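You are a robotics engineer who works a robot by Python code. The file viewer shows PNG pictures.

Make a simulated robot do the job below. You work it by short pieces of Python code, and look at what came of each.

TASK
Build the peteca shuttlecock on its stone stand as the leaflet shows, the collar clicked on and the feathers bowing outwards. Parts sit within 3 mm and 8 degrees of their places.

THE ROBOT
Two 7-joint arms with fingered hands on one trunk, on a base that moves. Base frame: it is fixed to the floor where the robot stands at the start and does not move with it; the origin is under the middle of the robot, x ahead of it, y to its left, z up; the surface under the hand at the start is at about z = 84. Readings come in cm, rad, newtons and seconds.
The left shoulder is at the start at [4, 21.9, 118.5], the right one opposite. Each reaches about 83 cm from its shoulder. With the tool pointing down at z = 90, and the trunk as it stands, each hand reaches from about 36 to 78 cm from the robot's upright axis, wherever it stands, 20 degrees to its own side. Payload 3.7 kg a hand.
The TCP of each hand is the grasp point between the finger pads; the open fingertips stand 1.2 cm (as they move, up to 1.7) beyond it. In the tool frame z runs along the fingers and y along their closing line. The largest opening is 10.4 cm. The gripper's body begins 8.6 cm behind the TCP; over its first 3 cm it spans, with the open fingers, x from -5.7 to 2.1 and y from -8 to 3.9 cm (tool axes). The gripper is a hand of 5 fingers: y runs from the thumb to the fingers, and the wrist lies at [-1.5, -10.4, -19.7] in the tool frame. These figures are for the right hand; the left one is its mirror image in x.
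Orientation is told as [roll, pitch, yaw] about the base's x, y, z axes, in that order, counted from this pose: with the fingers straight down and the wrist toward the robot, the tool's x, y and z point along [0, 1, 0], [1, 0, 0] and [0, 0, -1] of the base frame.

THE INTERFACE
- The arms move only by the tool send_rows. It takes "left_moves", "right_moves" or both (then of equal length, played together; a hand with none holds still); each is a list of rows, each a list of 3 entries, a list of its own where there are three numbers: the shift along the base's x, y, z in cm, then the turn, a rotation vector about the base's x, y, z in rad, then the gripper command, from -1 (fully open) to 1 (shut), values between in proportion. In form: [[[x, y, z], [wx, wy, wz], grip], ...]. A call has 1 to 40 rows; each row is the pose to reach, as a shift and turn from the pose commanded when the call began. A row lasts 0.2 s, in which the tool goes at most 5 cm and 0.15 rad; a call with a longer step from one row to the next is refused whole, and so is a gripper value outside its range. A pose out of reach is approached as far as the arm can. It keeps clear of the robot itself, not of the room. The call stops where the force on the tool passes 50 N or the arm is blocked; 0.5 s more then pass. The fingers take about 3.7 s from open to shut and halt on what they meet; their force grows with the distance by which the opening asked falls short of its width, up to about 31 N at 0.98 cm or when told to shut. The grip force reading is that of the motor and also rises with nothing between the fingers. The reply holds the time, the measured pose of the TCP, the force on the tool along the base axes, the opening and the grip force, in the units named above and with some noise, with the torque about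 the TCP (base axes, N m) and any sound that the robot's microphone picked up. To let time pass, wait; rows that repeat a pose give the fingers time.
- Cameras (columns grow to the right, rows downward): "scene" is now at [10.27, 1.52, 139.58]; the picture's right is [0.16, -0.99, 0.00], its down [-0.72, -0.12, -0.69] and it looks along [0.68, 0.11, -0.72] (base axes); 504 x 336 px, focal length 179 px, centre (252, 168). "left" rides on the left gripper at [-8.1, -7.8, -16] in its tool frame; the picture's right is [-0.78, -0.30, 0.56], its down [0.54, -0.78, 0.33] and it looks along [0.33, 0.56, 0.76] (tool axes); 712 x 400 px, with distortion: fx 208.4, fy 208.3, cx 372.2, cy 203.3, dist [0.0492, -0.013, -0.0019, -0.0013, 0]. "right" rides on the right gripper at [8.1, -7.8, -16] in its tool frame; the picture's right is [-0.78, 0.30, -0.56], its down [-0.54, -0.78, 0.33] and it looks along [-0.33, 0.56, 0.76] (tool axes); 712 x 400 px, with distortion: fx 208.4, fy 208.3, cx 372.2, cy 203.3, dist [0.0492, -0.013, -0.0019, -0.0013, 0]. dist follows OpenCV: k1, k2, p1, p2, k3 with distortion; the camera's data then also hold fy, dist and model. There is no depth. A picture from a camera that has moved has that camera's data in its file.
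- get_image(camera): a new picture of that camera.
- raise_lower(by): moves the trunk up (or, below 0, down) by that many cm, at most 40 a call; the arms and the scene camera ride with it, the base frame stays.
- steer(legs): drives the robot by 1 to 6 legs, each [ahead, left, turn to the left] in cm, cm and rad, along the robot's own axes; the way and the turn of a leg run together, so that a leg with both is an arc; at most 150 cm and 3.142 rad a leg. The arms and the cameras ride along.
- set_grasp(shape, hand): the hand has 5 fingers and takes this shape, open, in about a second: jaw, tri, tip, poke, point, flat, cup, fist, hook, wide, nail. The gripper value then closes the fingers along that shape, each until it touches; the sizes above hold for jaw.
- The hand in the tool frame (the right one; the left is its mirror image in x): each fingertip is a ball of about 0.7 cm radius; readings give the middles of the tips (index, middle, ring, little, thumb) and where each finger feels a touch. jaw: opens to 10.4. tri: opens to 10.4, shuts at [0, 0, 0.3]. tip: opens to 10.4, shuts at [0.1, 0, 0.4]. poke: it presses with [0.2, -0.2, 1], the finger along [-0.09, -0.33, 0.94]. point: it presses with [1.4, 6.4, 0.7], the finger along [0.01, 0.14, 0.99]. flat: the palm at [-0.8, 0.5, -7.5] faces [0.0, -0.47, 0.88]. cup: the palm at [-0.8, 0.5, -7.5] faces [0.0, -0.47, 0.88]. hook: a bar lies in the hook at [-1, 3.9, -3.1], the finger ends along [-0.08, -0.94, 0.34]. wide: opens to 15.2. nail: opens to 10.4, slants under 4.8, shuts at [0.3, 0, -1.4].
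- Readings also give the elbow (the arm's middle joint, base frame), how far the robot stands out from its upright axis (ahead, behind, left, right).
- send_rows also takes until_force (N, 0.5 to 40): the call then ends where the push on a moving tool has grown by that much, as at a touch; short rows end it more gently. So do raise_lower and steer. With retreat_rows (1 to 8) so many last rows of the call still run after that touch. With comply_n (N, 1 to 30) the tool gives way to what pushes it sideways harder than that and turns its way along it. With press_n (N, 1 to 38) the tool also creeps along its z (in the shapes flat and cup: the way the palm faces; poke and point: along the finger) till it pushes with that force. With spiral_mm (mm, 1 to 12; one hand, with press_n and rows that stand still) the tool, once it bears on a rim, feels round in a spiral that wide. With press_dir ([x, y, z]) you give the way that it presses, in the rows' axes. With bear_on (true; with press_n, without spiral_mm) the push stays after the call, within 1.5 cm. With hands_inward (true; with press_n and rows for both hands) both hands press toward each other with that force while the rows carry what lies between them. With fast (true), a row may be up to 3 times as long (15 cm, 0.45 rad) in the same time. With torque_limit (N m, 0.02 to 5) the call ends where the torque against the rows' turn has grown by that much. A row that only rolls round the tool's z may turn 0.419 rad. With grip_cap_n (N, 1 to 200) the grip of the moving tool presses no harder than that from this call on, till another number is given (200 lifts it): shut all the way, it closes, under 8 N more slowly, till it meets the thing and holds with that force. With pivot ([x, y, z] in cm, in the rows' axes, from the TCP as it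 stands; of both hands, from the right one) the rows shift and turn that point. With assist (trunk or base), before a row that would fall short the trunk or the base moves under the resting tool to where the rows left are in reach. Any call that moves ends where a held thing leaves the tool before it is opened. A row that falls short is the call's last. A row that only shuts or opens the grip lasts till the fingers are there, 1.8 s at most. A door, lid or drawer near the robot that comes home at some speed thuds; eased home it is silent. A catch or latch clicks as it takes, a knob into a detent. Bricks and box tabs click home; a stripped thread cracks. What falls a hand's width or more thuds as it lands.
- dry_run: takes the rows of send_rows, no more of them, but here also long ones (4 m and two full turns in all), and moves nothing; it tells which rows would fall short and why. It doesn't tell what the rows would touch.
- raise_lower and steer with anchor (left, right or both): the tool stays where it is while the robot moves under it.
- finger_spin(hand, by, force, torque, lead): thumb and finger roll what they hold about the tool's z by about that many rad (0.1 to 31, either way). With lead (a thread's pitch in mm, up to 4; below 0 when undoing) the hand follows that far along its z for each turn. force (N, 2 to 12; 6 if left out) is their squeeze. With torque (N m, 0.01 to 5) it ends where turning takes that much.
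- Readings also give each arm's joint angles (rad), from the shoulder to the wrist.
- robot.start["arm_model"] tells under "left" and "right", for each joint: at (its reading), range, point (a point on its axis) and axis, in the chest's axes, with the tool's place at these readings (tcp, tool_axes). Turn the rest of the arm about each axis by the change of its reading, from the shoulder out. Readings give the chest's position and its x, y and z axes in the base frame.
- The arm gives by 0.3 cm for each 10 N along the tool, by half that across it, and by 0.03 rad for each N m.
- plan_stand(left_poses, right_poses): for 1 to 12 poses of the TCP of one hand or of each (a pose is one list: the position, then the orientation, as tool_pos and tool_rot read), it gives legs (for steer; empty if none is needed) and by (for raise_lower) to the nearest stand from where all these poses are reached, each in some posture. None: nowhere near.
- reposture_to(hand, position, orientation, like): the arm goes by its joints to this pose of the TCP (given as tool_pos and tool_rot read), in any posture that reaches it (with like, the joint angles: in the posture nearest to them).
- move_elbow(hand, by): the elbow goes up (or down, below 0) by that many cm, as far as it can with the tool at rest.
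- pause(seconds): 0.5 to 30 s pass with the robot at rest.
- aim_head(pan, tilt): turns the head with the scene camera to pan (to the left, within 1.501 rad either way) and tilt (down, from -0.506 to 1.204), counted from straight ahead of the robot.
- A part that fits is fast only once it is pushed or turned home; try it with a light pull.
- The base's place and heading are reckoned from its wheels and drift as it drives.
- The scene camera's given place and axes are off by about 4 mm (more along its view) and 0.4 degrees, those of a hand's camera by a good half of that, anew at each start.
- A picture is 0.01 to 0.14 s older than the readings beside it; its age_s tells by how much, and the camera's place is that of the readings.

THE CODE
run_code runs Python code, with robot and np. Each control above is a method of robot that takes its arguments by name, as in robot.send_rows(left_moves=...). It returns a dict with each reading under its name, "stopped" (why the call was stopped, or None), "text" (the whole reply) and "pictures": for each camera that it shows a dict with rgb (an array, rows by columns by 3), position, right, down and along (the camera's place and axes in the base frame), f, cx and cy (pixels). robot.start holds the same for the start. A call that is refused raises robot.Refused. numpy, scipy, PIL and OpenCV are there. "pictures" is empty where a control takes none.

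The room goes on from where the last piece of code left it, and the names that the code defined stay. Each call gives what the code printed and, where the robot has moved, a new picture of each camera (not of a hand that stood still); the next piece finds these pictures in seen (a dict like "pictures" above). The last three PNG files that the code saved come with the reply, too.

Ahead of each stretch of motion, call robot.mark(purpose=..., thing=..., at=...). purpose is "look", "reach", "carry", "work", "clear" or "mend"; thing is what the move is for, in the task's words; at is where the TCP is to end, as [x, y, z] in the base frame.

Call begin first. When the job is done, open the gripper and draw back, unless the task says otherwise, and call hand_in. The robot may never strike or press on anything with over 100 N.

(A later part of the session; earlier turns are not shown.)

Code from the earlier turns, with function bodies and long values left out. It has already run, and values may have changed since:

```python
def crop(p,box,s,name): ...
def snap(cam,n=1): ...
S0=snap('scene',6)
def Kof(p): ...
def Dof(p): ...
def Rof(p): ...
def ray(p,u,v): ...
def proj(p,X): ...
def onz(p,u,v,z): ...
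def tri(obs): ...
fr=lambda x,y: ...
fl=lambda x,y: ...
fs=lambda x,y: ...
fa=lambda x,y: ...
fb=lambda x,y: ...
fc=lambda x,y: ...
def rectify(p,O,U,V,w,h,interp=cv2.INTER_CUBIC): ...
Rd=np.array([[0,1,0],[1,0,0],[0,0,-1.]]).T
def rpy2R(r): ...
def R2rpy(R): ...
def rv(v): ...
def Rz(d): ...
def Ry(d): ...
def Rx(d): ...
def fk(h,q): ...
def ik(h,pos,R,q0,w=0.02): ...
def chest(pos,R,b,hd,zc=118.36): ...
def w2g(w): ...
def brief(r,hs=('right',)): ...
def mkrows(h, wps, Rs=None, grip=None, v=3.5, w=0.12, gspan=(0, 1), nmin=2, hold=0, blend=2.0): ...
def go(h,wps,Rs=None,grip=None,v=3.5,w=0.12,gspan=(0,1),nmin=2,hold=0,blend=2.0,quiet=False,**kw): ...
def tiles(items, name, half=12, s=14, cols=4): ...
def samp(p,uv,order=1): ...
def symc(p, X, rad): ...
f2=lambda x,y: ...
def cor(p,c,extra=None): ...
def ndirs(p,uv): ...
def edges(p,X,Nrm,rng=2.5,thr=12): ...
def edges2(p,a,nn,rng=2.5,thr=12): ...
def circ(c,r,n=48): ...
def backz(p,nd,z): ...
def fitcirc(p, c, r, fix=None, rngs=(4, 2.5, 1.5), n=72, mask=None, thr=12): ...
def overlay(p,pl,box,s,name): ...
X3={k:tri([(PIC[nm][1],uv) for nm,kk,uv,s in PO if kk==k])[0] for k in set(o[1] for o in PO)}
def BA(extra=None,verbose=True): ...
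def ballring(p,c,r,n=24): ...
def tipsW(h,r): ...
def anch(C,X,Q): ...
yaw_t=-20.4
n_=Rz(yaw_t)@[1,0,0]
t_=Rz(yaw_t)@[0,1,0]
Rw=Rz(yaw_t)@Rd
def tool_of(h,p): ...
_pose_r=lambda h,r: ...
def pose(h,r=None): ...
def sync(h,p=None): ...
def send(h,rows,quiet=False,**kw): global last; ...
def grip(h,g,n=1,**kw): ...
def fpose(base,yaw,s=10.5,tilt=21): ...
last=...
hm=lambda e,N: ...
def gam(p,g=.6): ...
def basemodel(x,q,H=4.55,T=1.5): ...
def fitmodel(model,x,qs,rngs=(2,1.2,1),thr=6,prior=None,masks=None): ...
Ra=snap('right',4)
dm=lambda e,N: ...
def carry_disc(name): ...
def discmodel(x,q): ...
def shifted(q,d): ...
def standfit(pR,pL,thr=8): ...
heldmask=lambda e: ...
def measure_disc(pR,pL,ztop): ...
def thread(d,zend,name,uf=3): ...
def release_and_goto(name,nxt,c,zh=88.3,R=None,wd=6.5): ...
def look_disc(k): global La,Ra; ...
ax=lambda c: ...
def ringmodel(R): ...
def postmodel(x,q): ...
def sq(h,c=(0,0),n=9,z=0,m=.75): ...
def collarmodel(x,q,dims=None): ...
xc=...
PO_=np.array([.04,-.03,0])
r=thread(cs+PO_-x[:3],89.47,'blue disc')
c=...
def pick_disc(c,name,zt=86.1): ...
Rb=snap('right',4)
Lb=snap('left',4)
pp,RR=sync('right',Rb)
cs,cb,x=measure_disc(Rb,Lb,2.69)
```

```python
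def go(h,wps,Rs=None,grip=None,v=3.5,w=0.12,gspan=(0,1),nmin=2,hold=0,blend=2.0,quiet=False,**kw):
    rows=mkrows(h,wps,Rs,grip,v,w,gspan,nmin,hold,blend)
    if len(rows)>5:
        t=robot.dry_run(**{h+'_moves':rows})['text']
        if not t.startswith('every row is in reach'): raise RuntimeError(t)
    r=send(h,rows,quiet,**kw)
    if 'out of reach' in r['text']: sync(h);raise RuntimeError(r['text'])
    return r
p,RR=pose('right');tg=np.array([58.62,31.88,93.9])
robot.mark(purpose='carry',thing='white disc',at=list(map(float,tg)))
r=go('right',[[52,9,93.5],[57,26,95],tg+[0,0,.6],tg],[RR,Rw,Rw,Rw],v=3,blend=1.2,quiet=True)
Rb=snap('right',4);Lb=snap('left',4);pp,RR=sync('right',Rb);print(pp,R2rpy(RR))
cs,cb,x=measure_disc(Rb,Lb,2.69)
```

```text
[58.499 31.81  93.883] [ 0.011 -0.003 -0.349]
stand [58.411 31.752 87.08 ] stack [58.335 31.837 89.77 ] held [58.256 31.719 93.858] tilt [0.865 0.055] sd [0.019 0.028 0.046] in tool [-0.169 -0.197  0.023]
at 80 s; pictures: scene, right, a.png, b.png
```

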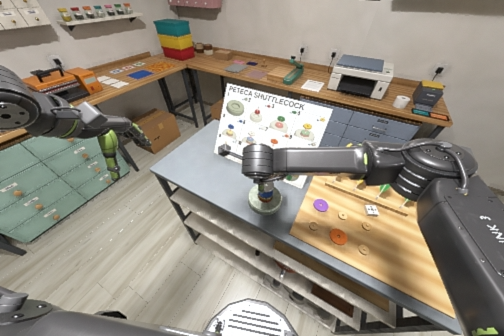

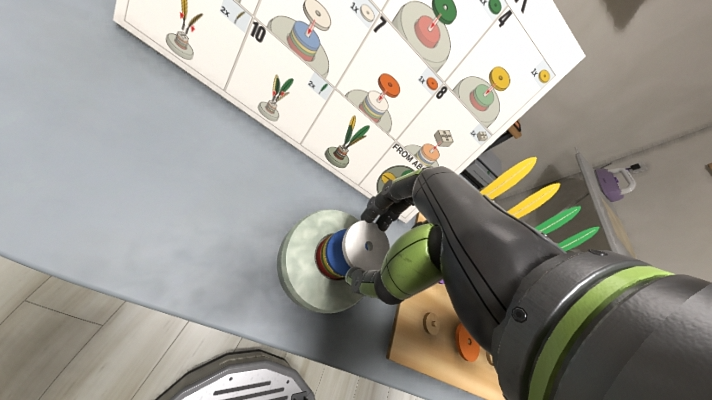

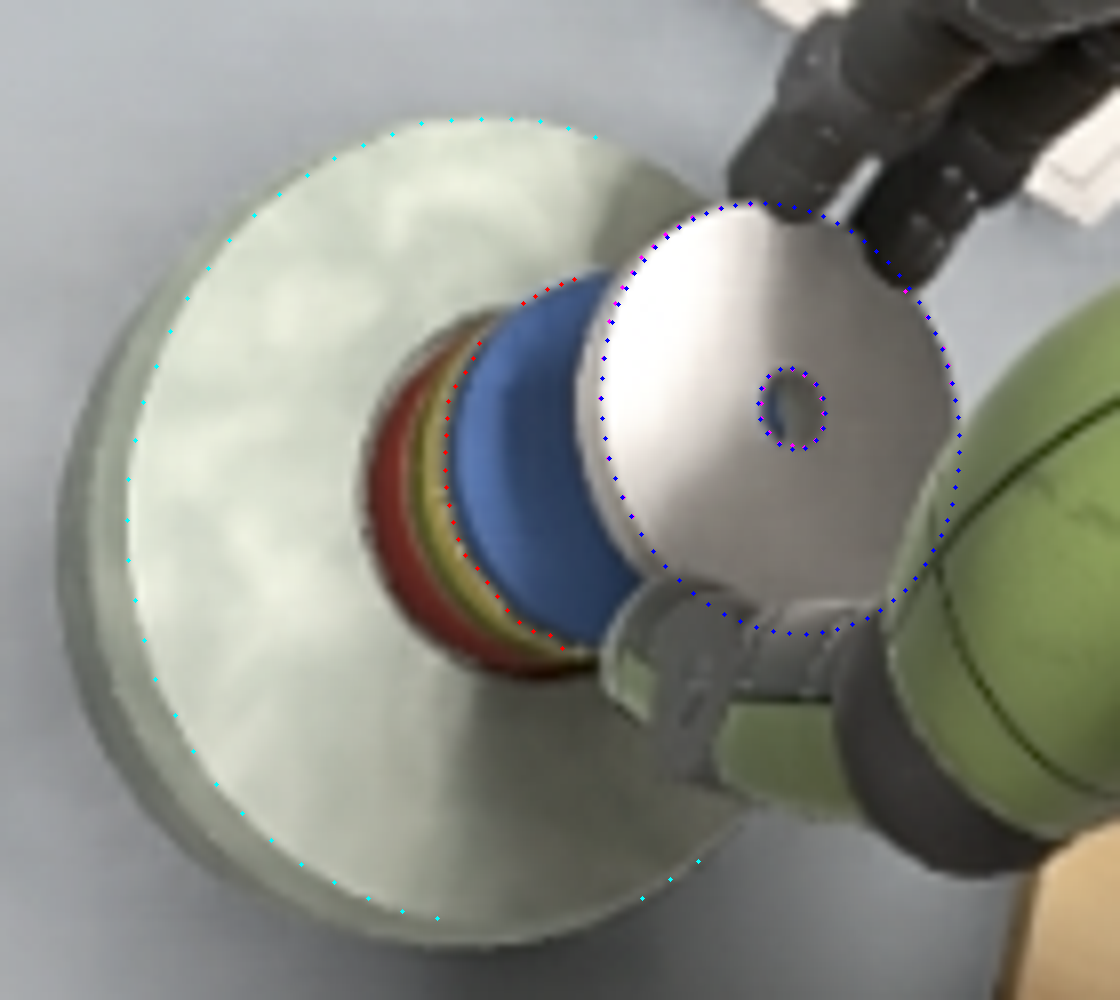

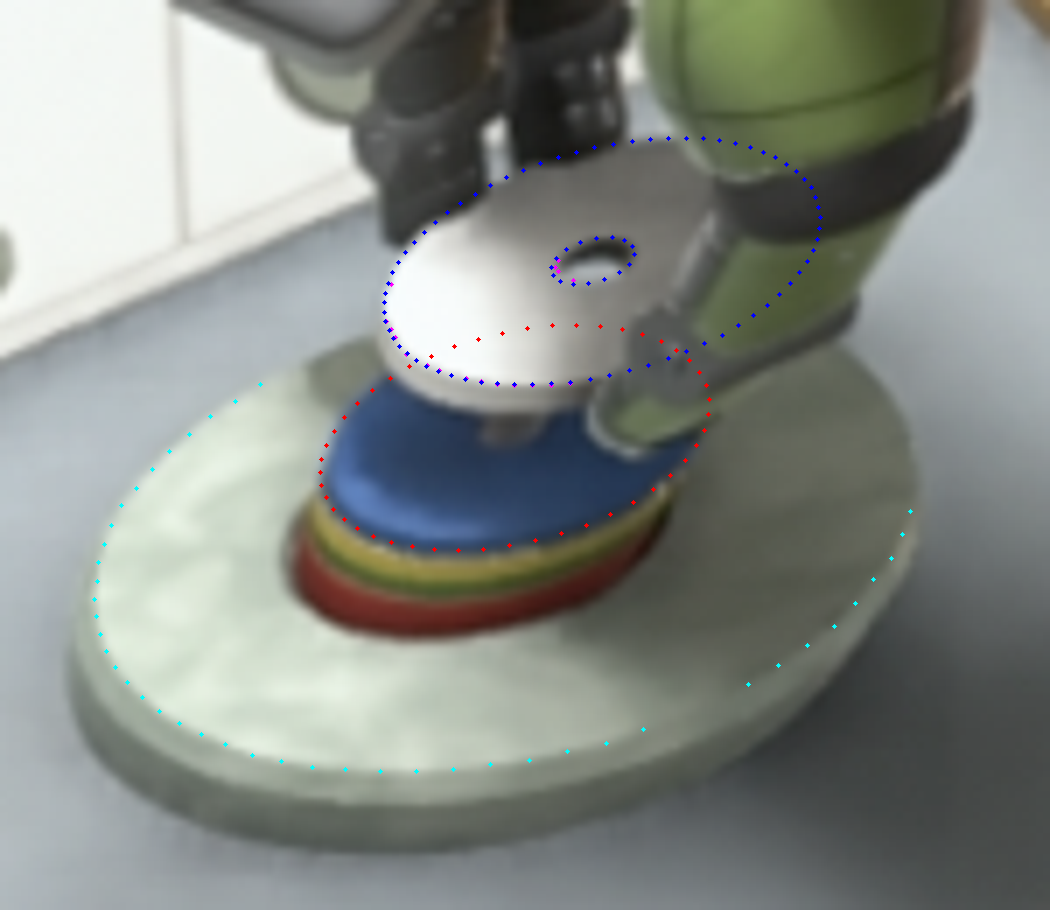

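```python
r=thread(cs+PO_-x[:3],90.15,'white disc')
if r['right_tool_pos'][2]<90.75:
    sync('right')
    release_and_goto('white disc','orange disc',X3['orange']+[0,-.07,0],R=Rz(15)@Rw)
    c=look_disc('orange');print(last['right_joint angles']);Rorange=Ra
```

```text
clock: 83.0
right_tool_pos: [58.61, 31.88, 90.45]
right_tool_rot: [0.004, -0.002, -0.348]
right_ft_force: [0.1, 0.3, 0.9]
right_torque: [-0.01, 0.05, -0.02]
right_width: 4.02
right_grasp_force: 9.8
right_fingertips: [[0.8, 2.42, 0.38], [-0.81, 2.41, 0.41], [-2.6, -0.42, -6.65], [-3.78, -0.53, -6.93], [0.0, -3.12, 0.29]]
right_touch: [[0.66, 1.97, 0.33], [-0.71, 2.04, 0.43], -, -, [-0.08, -2.68, 0.29]]
right_joint angles: [1.489, 0.143, -1.752, 1.71, -2.285, 1.634, -1.171]
right joints allow a turn about the tool's z of: [4.887, -1.396]
stopped in row 13 (right hand): the force on the tool changed by as much as was asked; the commanded pose now lies on the row's line, as far along as the tool got
aim [58.694 31.813 90.15 ]
6.64 None
[48.409  8.159 88.234] [48.177  8.147 86.037] 0.017477510974692967 [48.183  8.139 86.037] [48.152  8.151 86.037]
[1.482, 1.089, -1.946, 2.429, -2.613, 1.321, -1.477]
at 88 s; pictures: scene, right, a.png, b.png
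```

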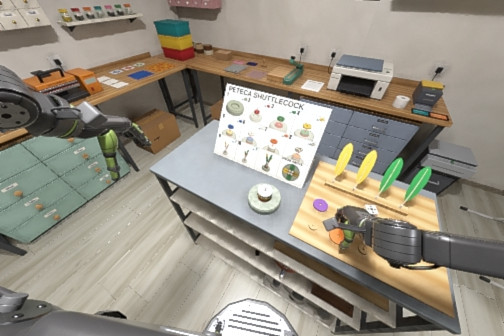

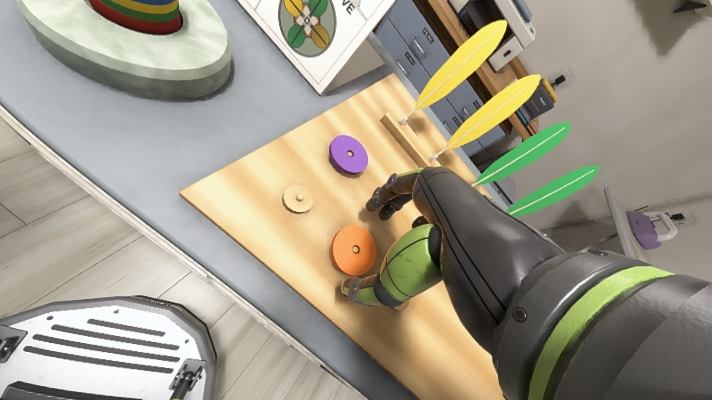

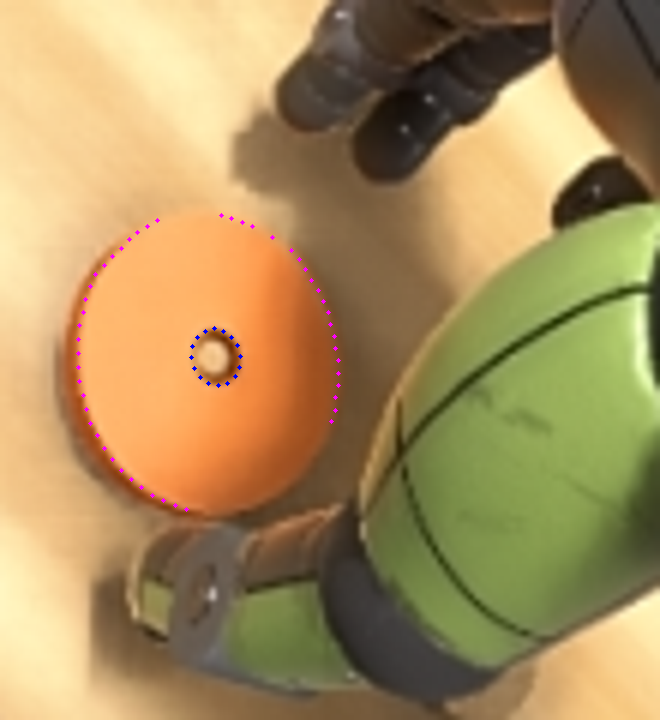

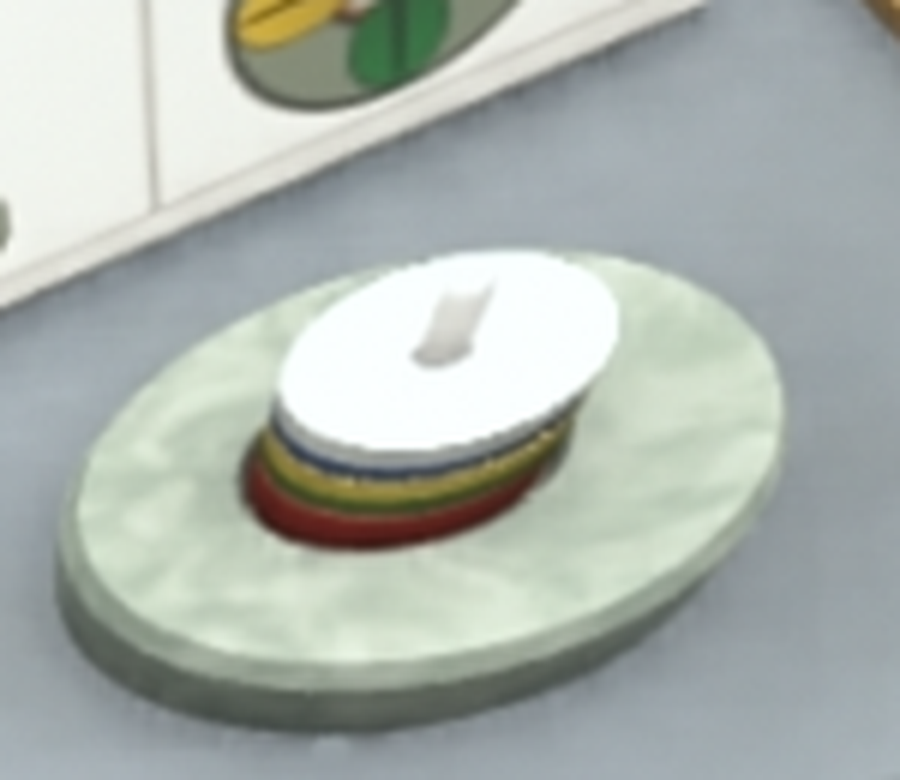

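```python
if pick_disc(c,'orange',zt=86.07):
    p,RR=pose('right');tg=np.array([58.78,31.88,93.9])
    robot.mark(purpose='carry',thing='orange disc',at=list(map(float,tg)))
    r=go('right',[p+[0,0,3],[53,14,93.5],[57.3,27,95],tg+[0,0,.6],tg],[RR,RR,Rw,Rw,Rw],v=3,blend=1.2,quiet=True)
Rb=snap('right',4);Lb=snap('left',4);pp,RR=sync('right',Rb);print(pp,R2rpy(RR))
cs,cb,x=measure_disc(Rb,Lb,3.29)
```

```text
[48.12, 8.36, 86.29] [48.284  8.217 86.069] 3.91 [[0.68, 1.98, 0.33], [-0.79, 2.24, 0.42], None, None, [-0.13, -2.59, 0.27]] [0.12, 0.12, 0.16]
[58.61  31.932 93.948] [-0.001 -0.006 -0.355]
stand [58.325 31.838 86.956] stack [58.368 31.806 90.246] held [58.511 31.642 93.709] tilt [-0.099 -1.057] sd [0.019 0.029 0.044] in tool [-0.306  0.007  0.239]
at 94 s; pictures: scene, right, a.png, b.png
```

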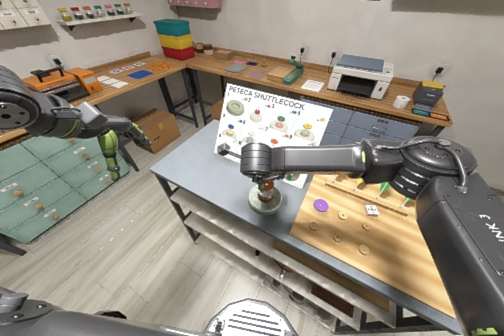

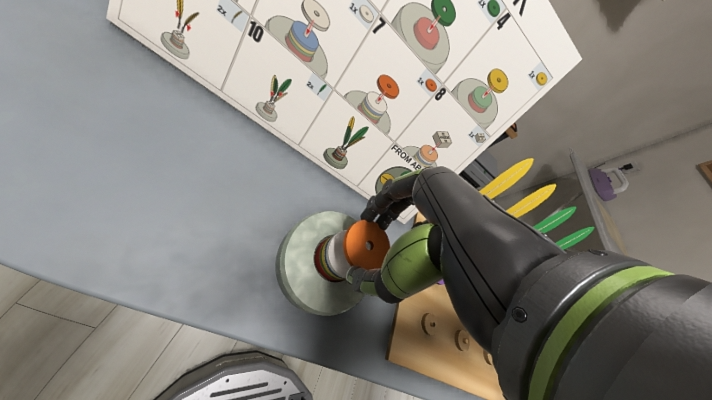

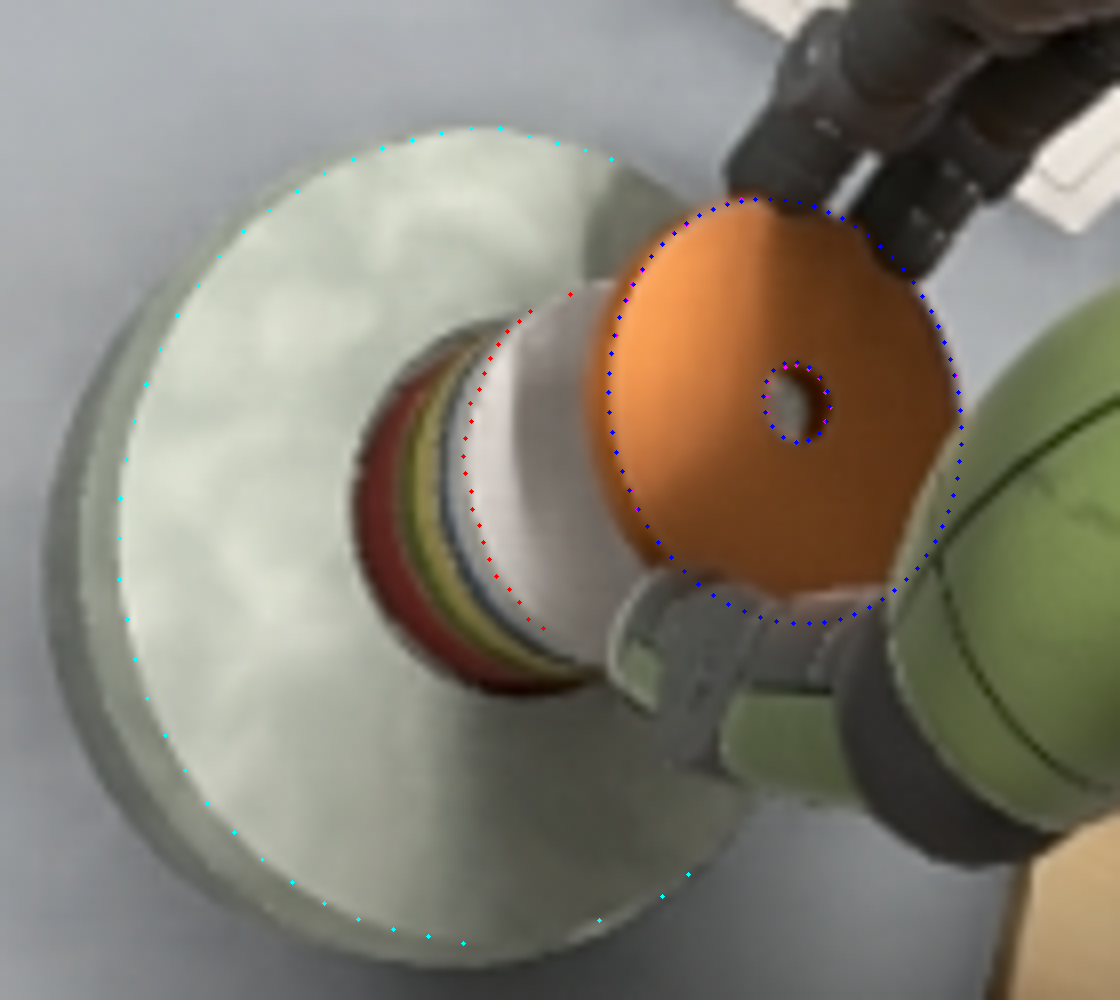

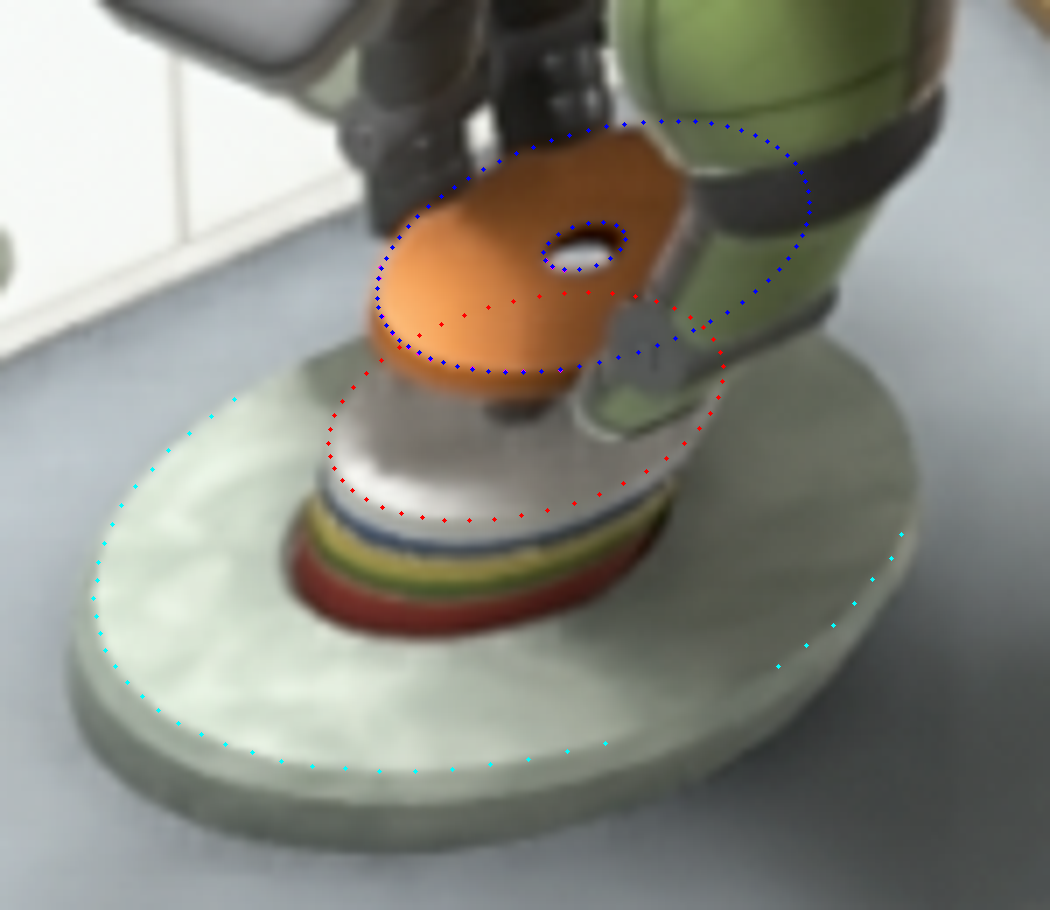

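```python
r=thread(np.array([-.1,.07]),90.8,'orange disc')
Rc=snap('right',3);Lc=snap('left',3);pp,RR=sync('right',Rc);print(pp)
crop(gam(Rc,.8),(280,185,430,320),6,'a.png');crop(seen['scene'],(200,120,330,220),9,'b.png');crop(S0,(265,0,385,130),9,'c.png')
```

```text
clock: 96.7
right_tool_pos: [58.6, 32.04, 90.96]
right_tool_rot: [0.004, -0.005, -0.355]
right_ft_force: [0.4, -0.3, 3.9]
right_torque: [0.01, 0.01, 0.03]
right_width: 4.03
right_grasp_force: 9.6
right_fingertips: [[0.88, 2.47, 0.35], [-0.88, 2.65, 0.41], [-2.48, -0.43, -6.55], [-3.7, -0.48, -7.14], [0.04, -3.04, 0.26]]
right_touch: [[0.7, 2.0, 0.38], [-0.75, 2.18, 0.4], -, -, [-0.08, -2.53, 0.3]]
right_joint angles: [1.506, 0.133, -1.756, 1.709, -2.265, 1.641, -1.161]
right joints allow a turn about the tool's z of: [4.712, -1.396]
aim [58.51  32.002 90.8  ]
[58.644 32.056 90.907]
at 97 s; pictures: scene, right, a.png, b.png, c.png
```

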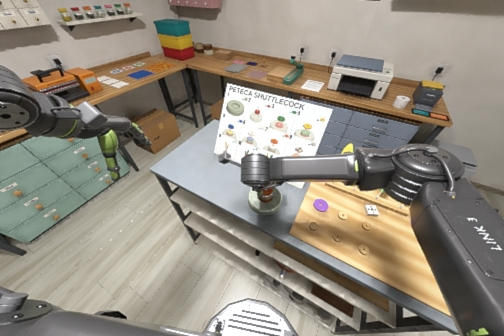

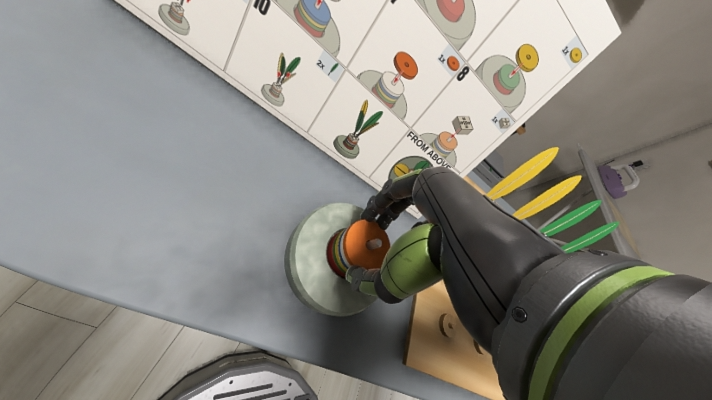

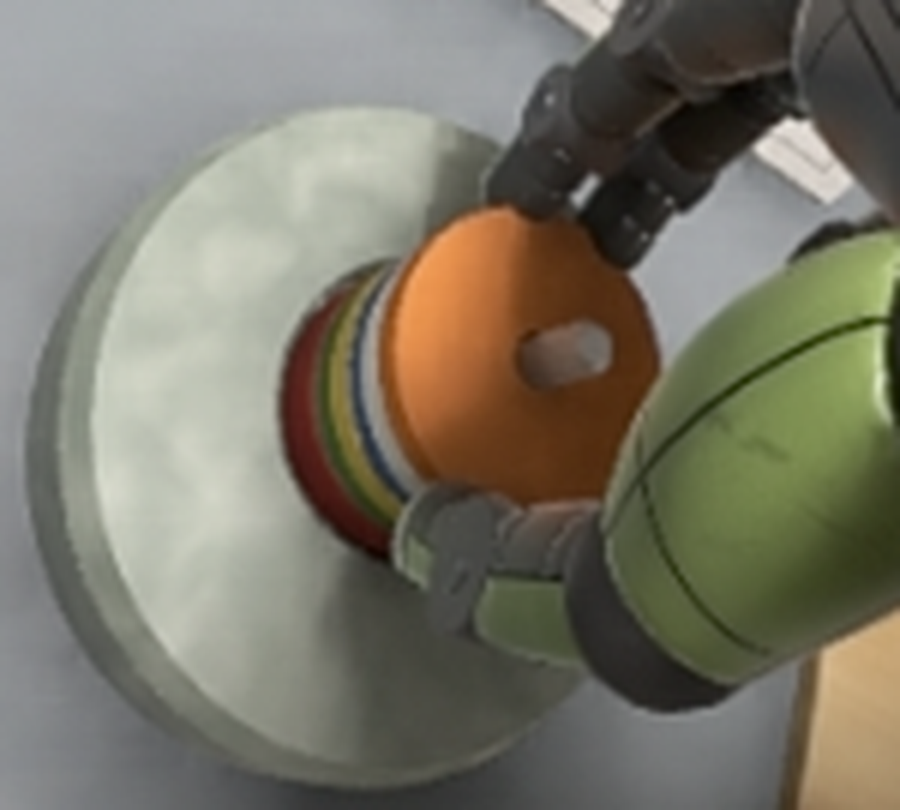

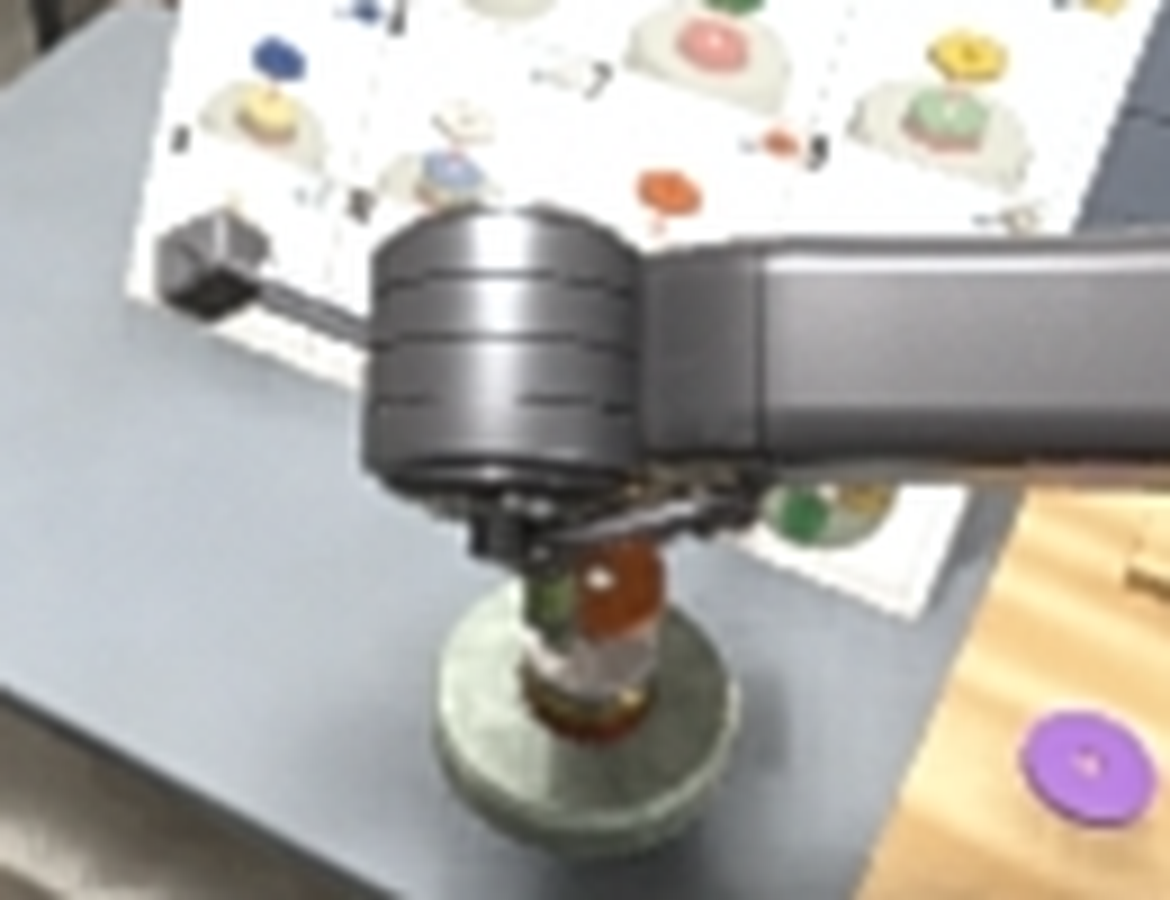

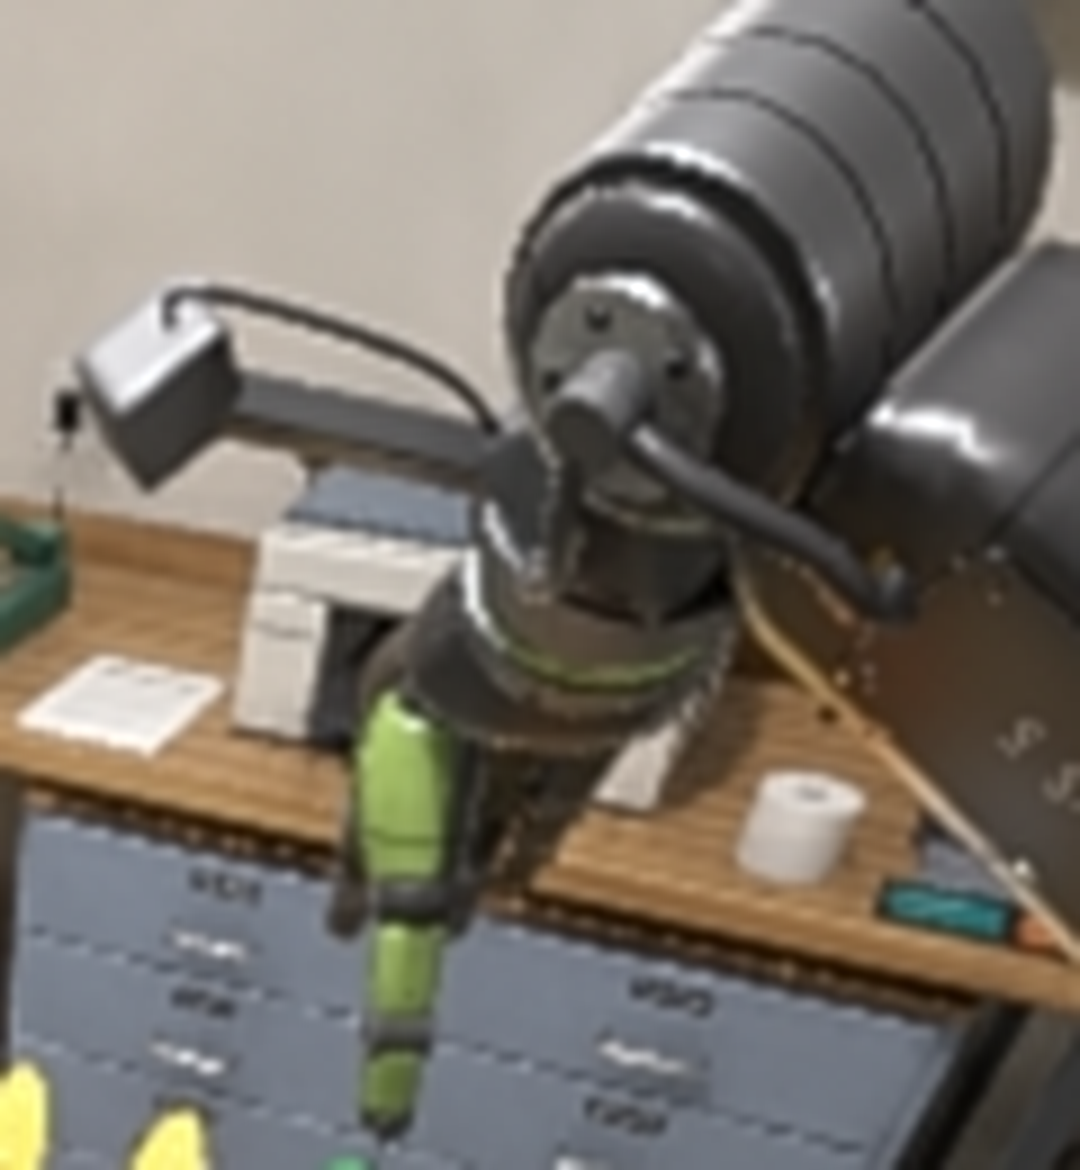

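```python
Rcol=Rz(2.3-90)@Rd
release_and_goto('orange disc','collar',xc[:3]-[.1,.1,0],zh=88.6,R=Rcol,wd=5.0)
Re=snap('right',4);Le=snap('left',3);pp,RR=sync('right',Re);print(pp,R2rpy(RR),last['right_joint angles'])
q=cor(Re,'right')
uv=symc(q,xc[:3],1.4);c0=onz(q,*uv,xc[2])
x6,es,sd=fitmodel(collarmodel,[*c0,xc[3],0,0],[q],rngs=(2,1.2,1),thr=12,prior=lambda y:np.r_[y[4:6]/.003,(y[2]-86.36)/.1]);print(x6,sd)
overlay(Re,[es[0],proj(q,collarmodel(x6,q)[0])],(320,195,420,300),9,'a.png');crop(Le,(545,30,695,160),6,'b.png')
```

```text
6.48 None
[59.27  -4.756 88.4  ] [-0.007 -0.001 -1.524] [1.55, 0.827, -1.871, 1.691, -2.049, 1.751, -0.717]
[59.291 -4.696 86.172  0.04   0.001  0.001] [0.031 0.031 0.068 0.006 0.003 0.003]
at 102 s; pictures: scene, right, a.png, b.png
```

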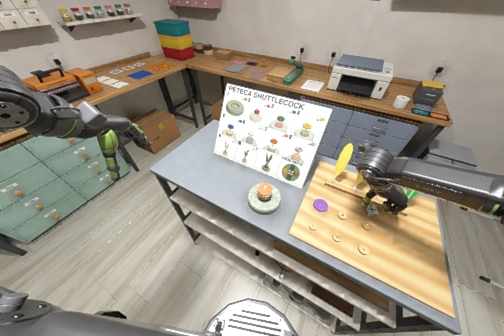

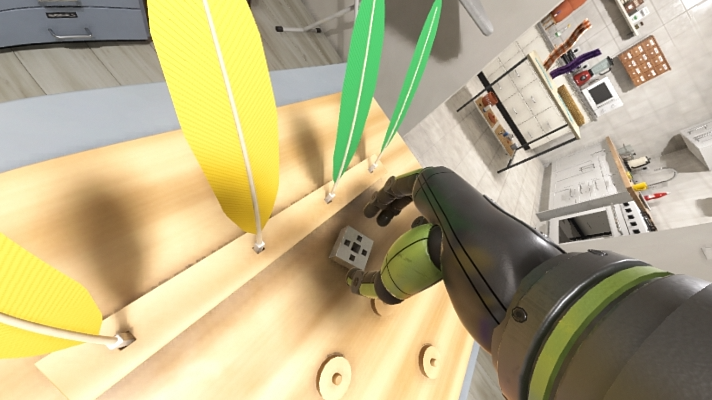

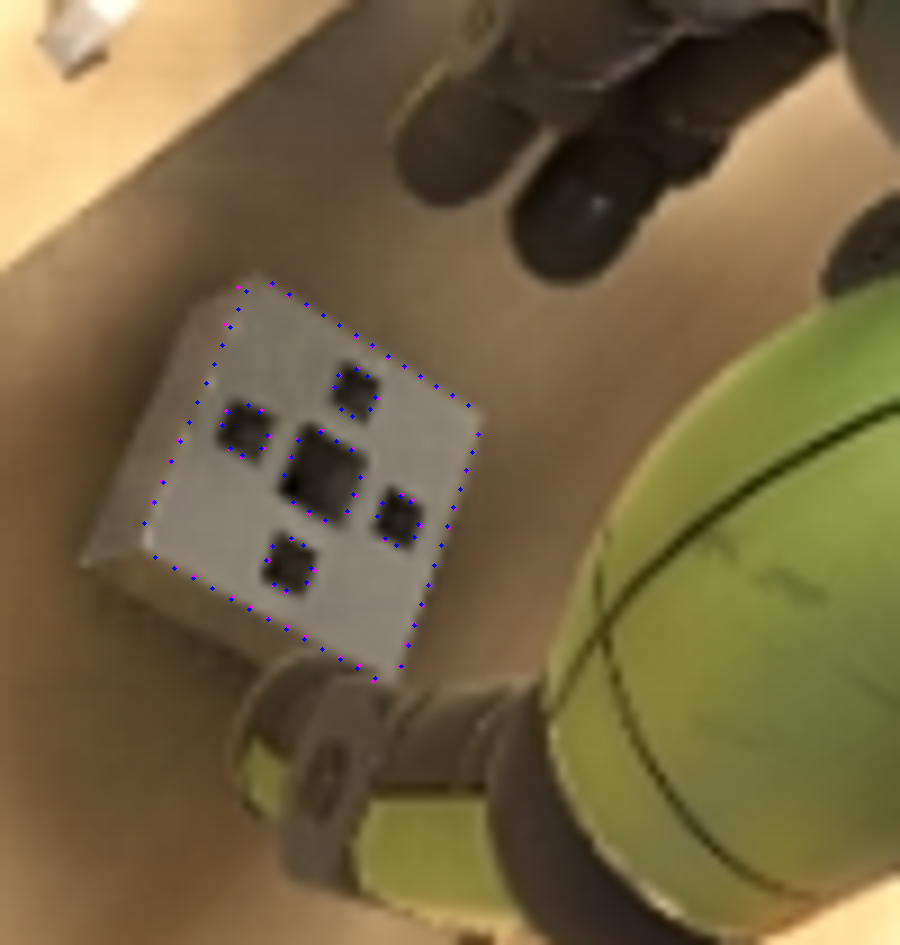

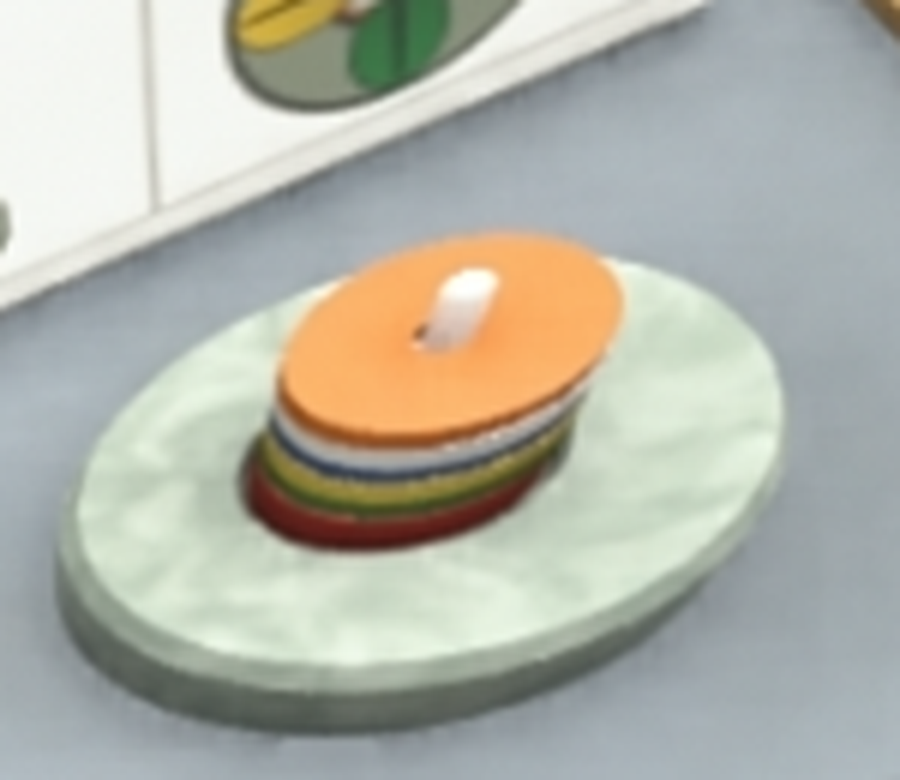

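```python
tg=np.array([59.35,-4.64,86.15])+RR@[.08,.12,0];Rcol=Rz(np.degrees(x6[3])-90)@Rd
robot.mark(purpose='reach',thing='collar',at=list(map(float,tg)))
r=go('right',[tg],[Rcol],v=.9,quiet=True)
assert not r['stopped']
r=grip('right',1,2,grip_cap_n=22)
Rf=snap('right',4)
crop(gam(Rf,.8),(320,195,420,300),9,'a.png');crop(Rf,(0,0,480,400),3,'b.png')
```

```text
clock: 105.7
right_tool_pos: [59.43, -4.79, 86.3]
right_tool_rot: [-0.001, 0.0, -1.53]
right_ft_force: [-0.3, 1.1, 0.5]
right_mean force: [0.11, 0.2, 0.27]
right_torque: [-0.02, -0.02, -0.01]
right_width: 2.73
right_grasp_force: 22.1
right_fingertips: [[0.92, 2.1, 0.44], [-0.84, 2.09, 0.32], [-2.47, -0.63, -6.17], [-3.65, -0.76, -6.69], [-0.03, -2.17, 0.3]]
right_touch: [[0.92, 1.72, 0.38], [-0.75, 1.71, 0.32], -, -, [0.08, -1.66, 0.32]]
right_joint angles: [1.504, 0.808, -1.883, 1.66, -2.075, 1.712, -0.691]
right joints allow a turn about the tool's z of: [4.189, -1.745]
at 106 s; pictures: scene, right, a.png, b.png
```

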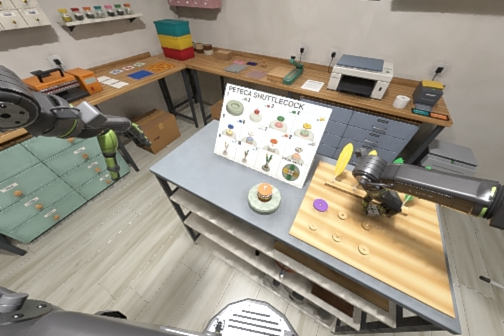

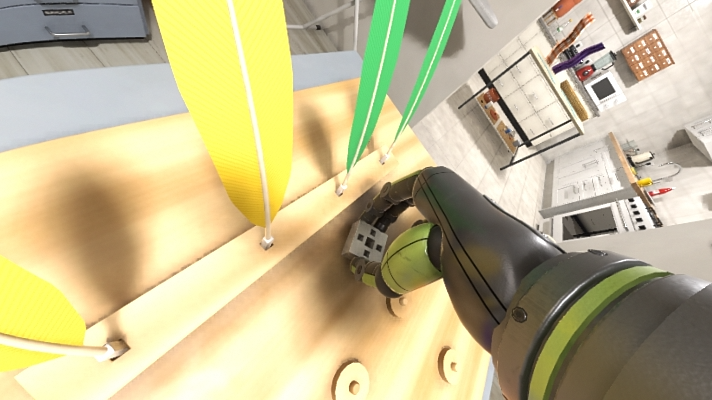

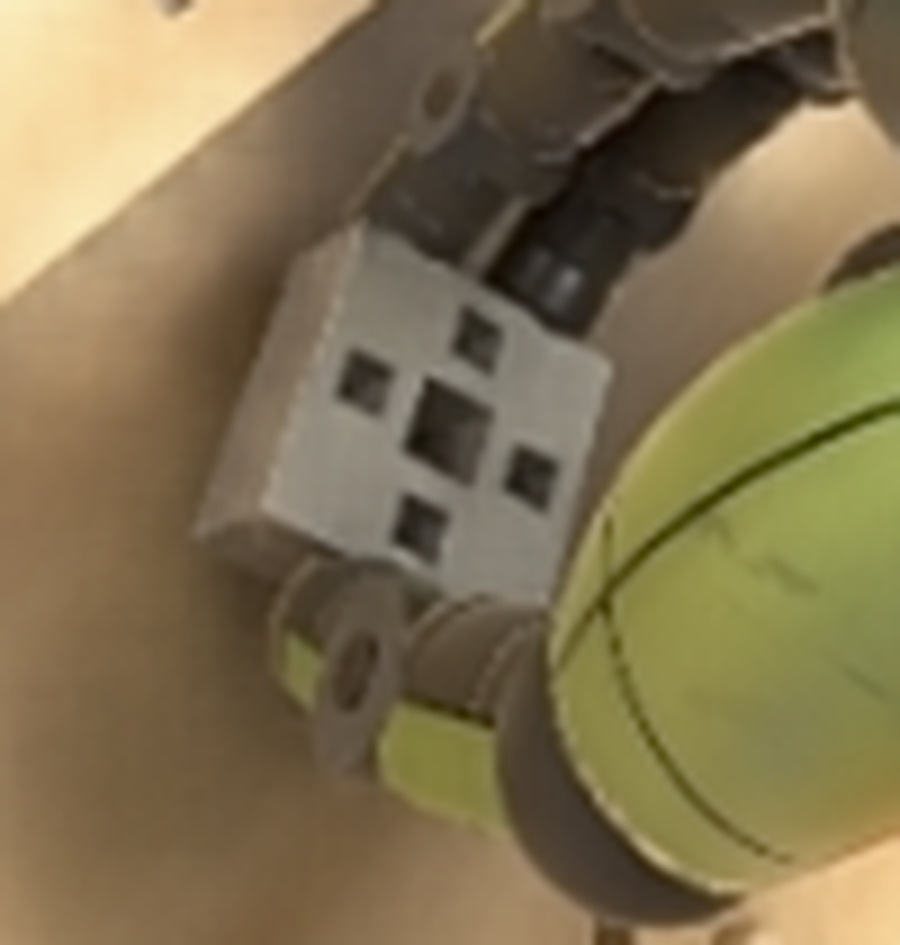

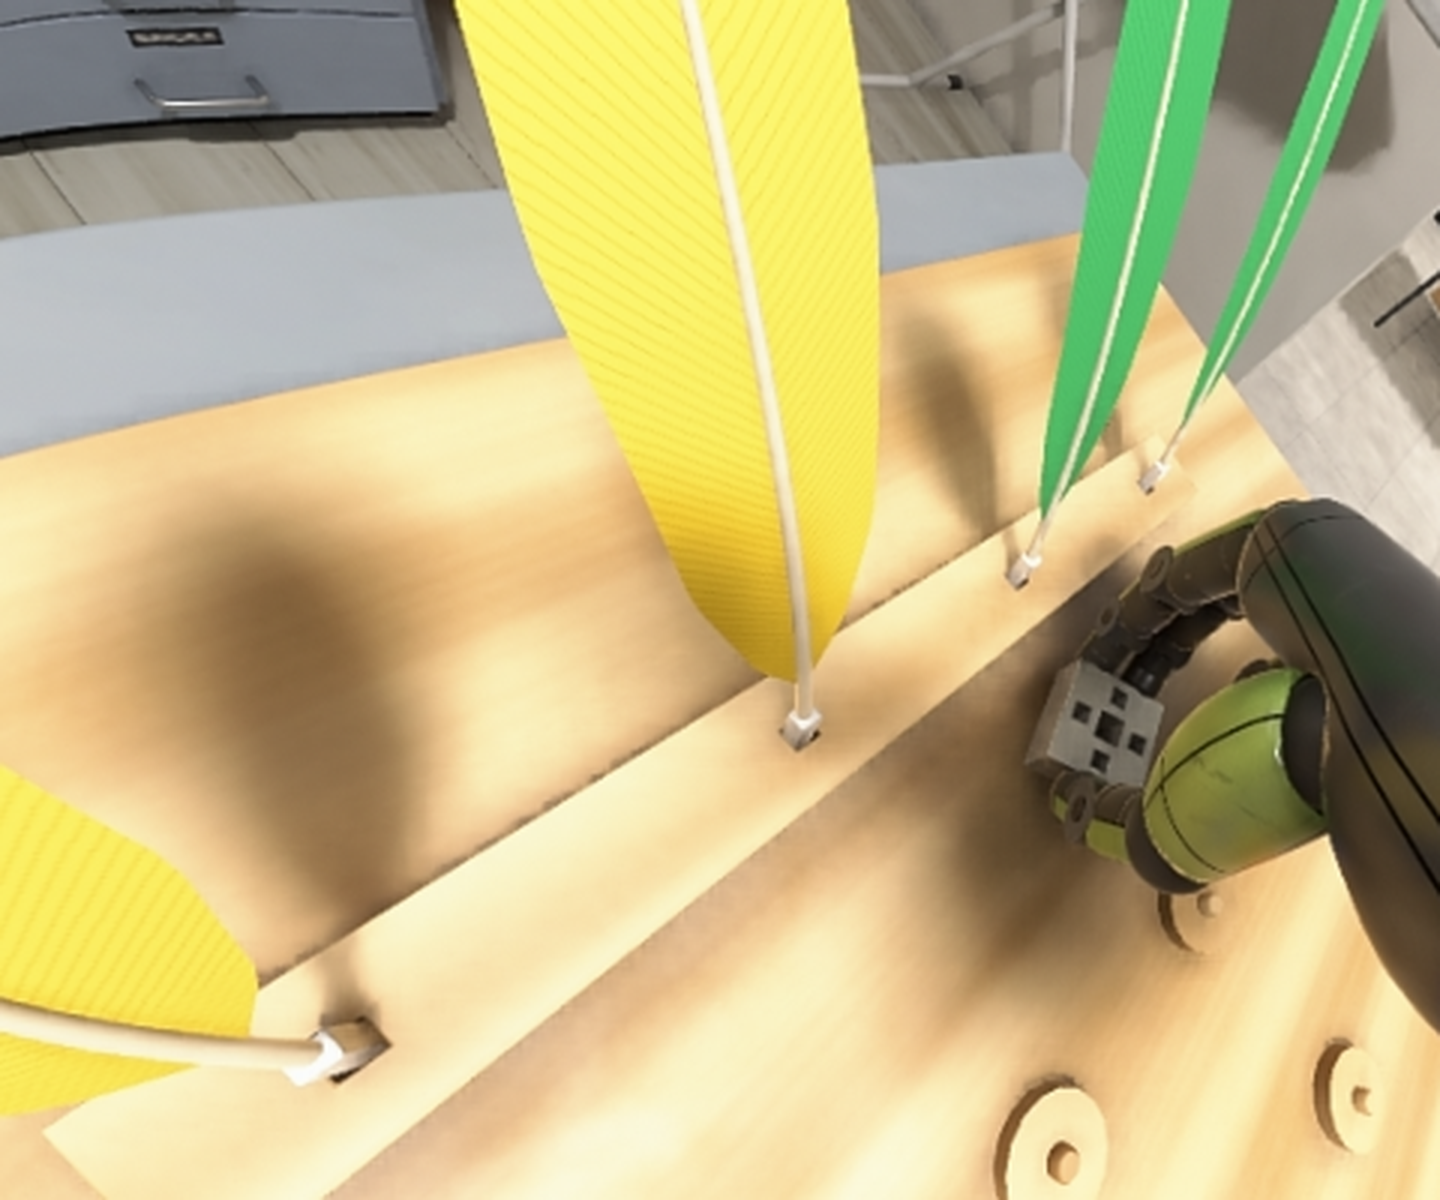

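```python
p,RR=pose('right');tg=np.array([58.58,31.85,94.7])
robot.mark(purpose='carry',thing='collar',at=list(map(float,tg)))
r=go('right',[p+[0,0,2.5],p+[0,0,7]-3*n_+3*t_,[57.5,26,96],tg+[0,0,.6],tg],[RR,RR,Rw,Rw,Rw],v=3,w=.13,blend=1.2,quiet=True);print(r['right_width'],r.get('right_touch'))
Rh=snap('right',5);Lh=snap('left',5);pp,RR=sync('right',Rh);print(pp,R2rpy(RR))
q,ql,cs,e,e2=standfit(Rh,Lh)
CD=np.array([1.70,.445,.272,1.08])
x6,es,sd=fitmodel(collarmodel,[*(pp+RR@[-.08,-.05,-.05]),np.radians(yaw_t),0,0],[q,ql],rngs=(2.5,1.5,1,1),thr=8,masks=[lambda e:(e[:,1]<257)&(e[:,0]<388),lambda e:e[:,0]<640]);print(cs,x6[:3],np.degrees(x6[3:]),sd,RR.T@(x6[:3]-pp))
overlay(gam(Rh,.8),[es[0],proj(q,collarmodel(x6,q)[0]),e,proj(q,cs+PO_+np.outer(np.linspace(3.9,5.4,4),[0,0,1]))],(270,195,410,320),9,'a.png')
overlay(gam(Lh,.8),[es[1],proj(ql,collarmodel(x6,q)[0]),e2,proj(ql,cs+PO_+np.outer(np.linspace(3.9,5.4,4),[0,0,1]))],(570,35,670,125),12,'b.png')
```

```text
2.72 [[0.92, 1.73, 0.39], [-0.75, 1.76, 0.31], None, None, [0.0, -1.72, 0.28]]
[58.574 31.897 94.724] [ 0.004  0.004 -0.365]
[58.439 31.913 86.887] [58.606 31.798 94.828] [-19.764  -0.848   1.561] [0.014 0.023 0.034 0.005 0.007 0.008] [-0.08   0.065 -0.104]
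at 109 s; pictures: scene, right, a.png, b.png
```

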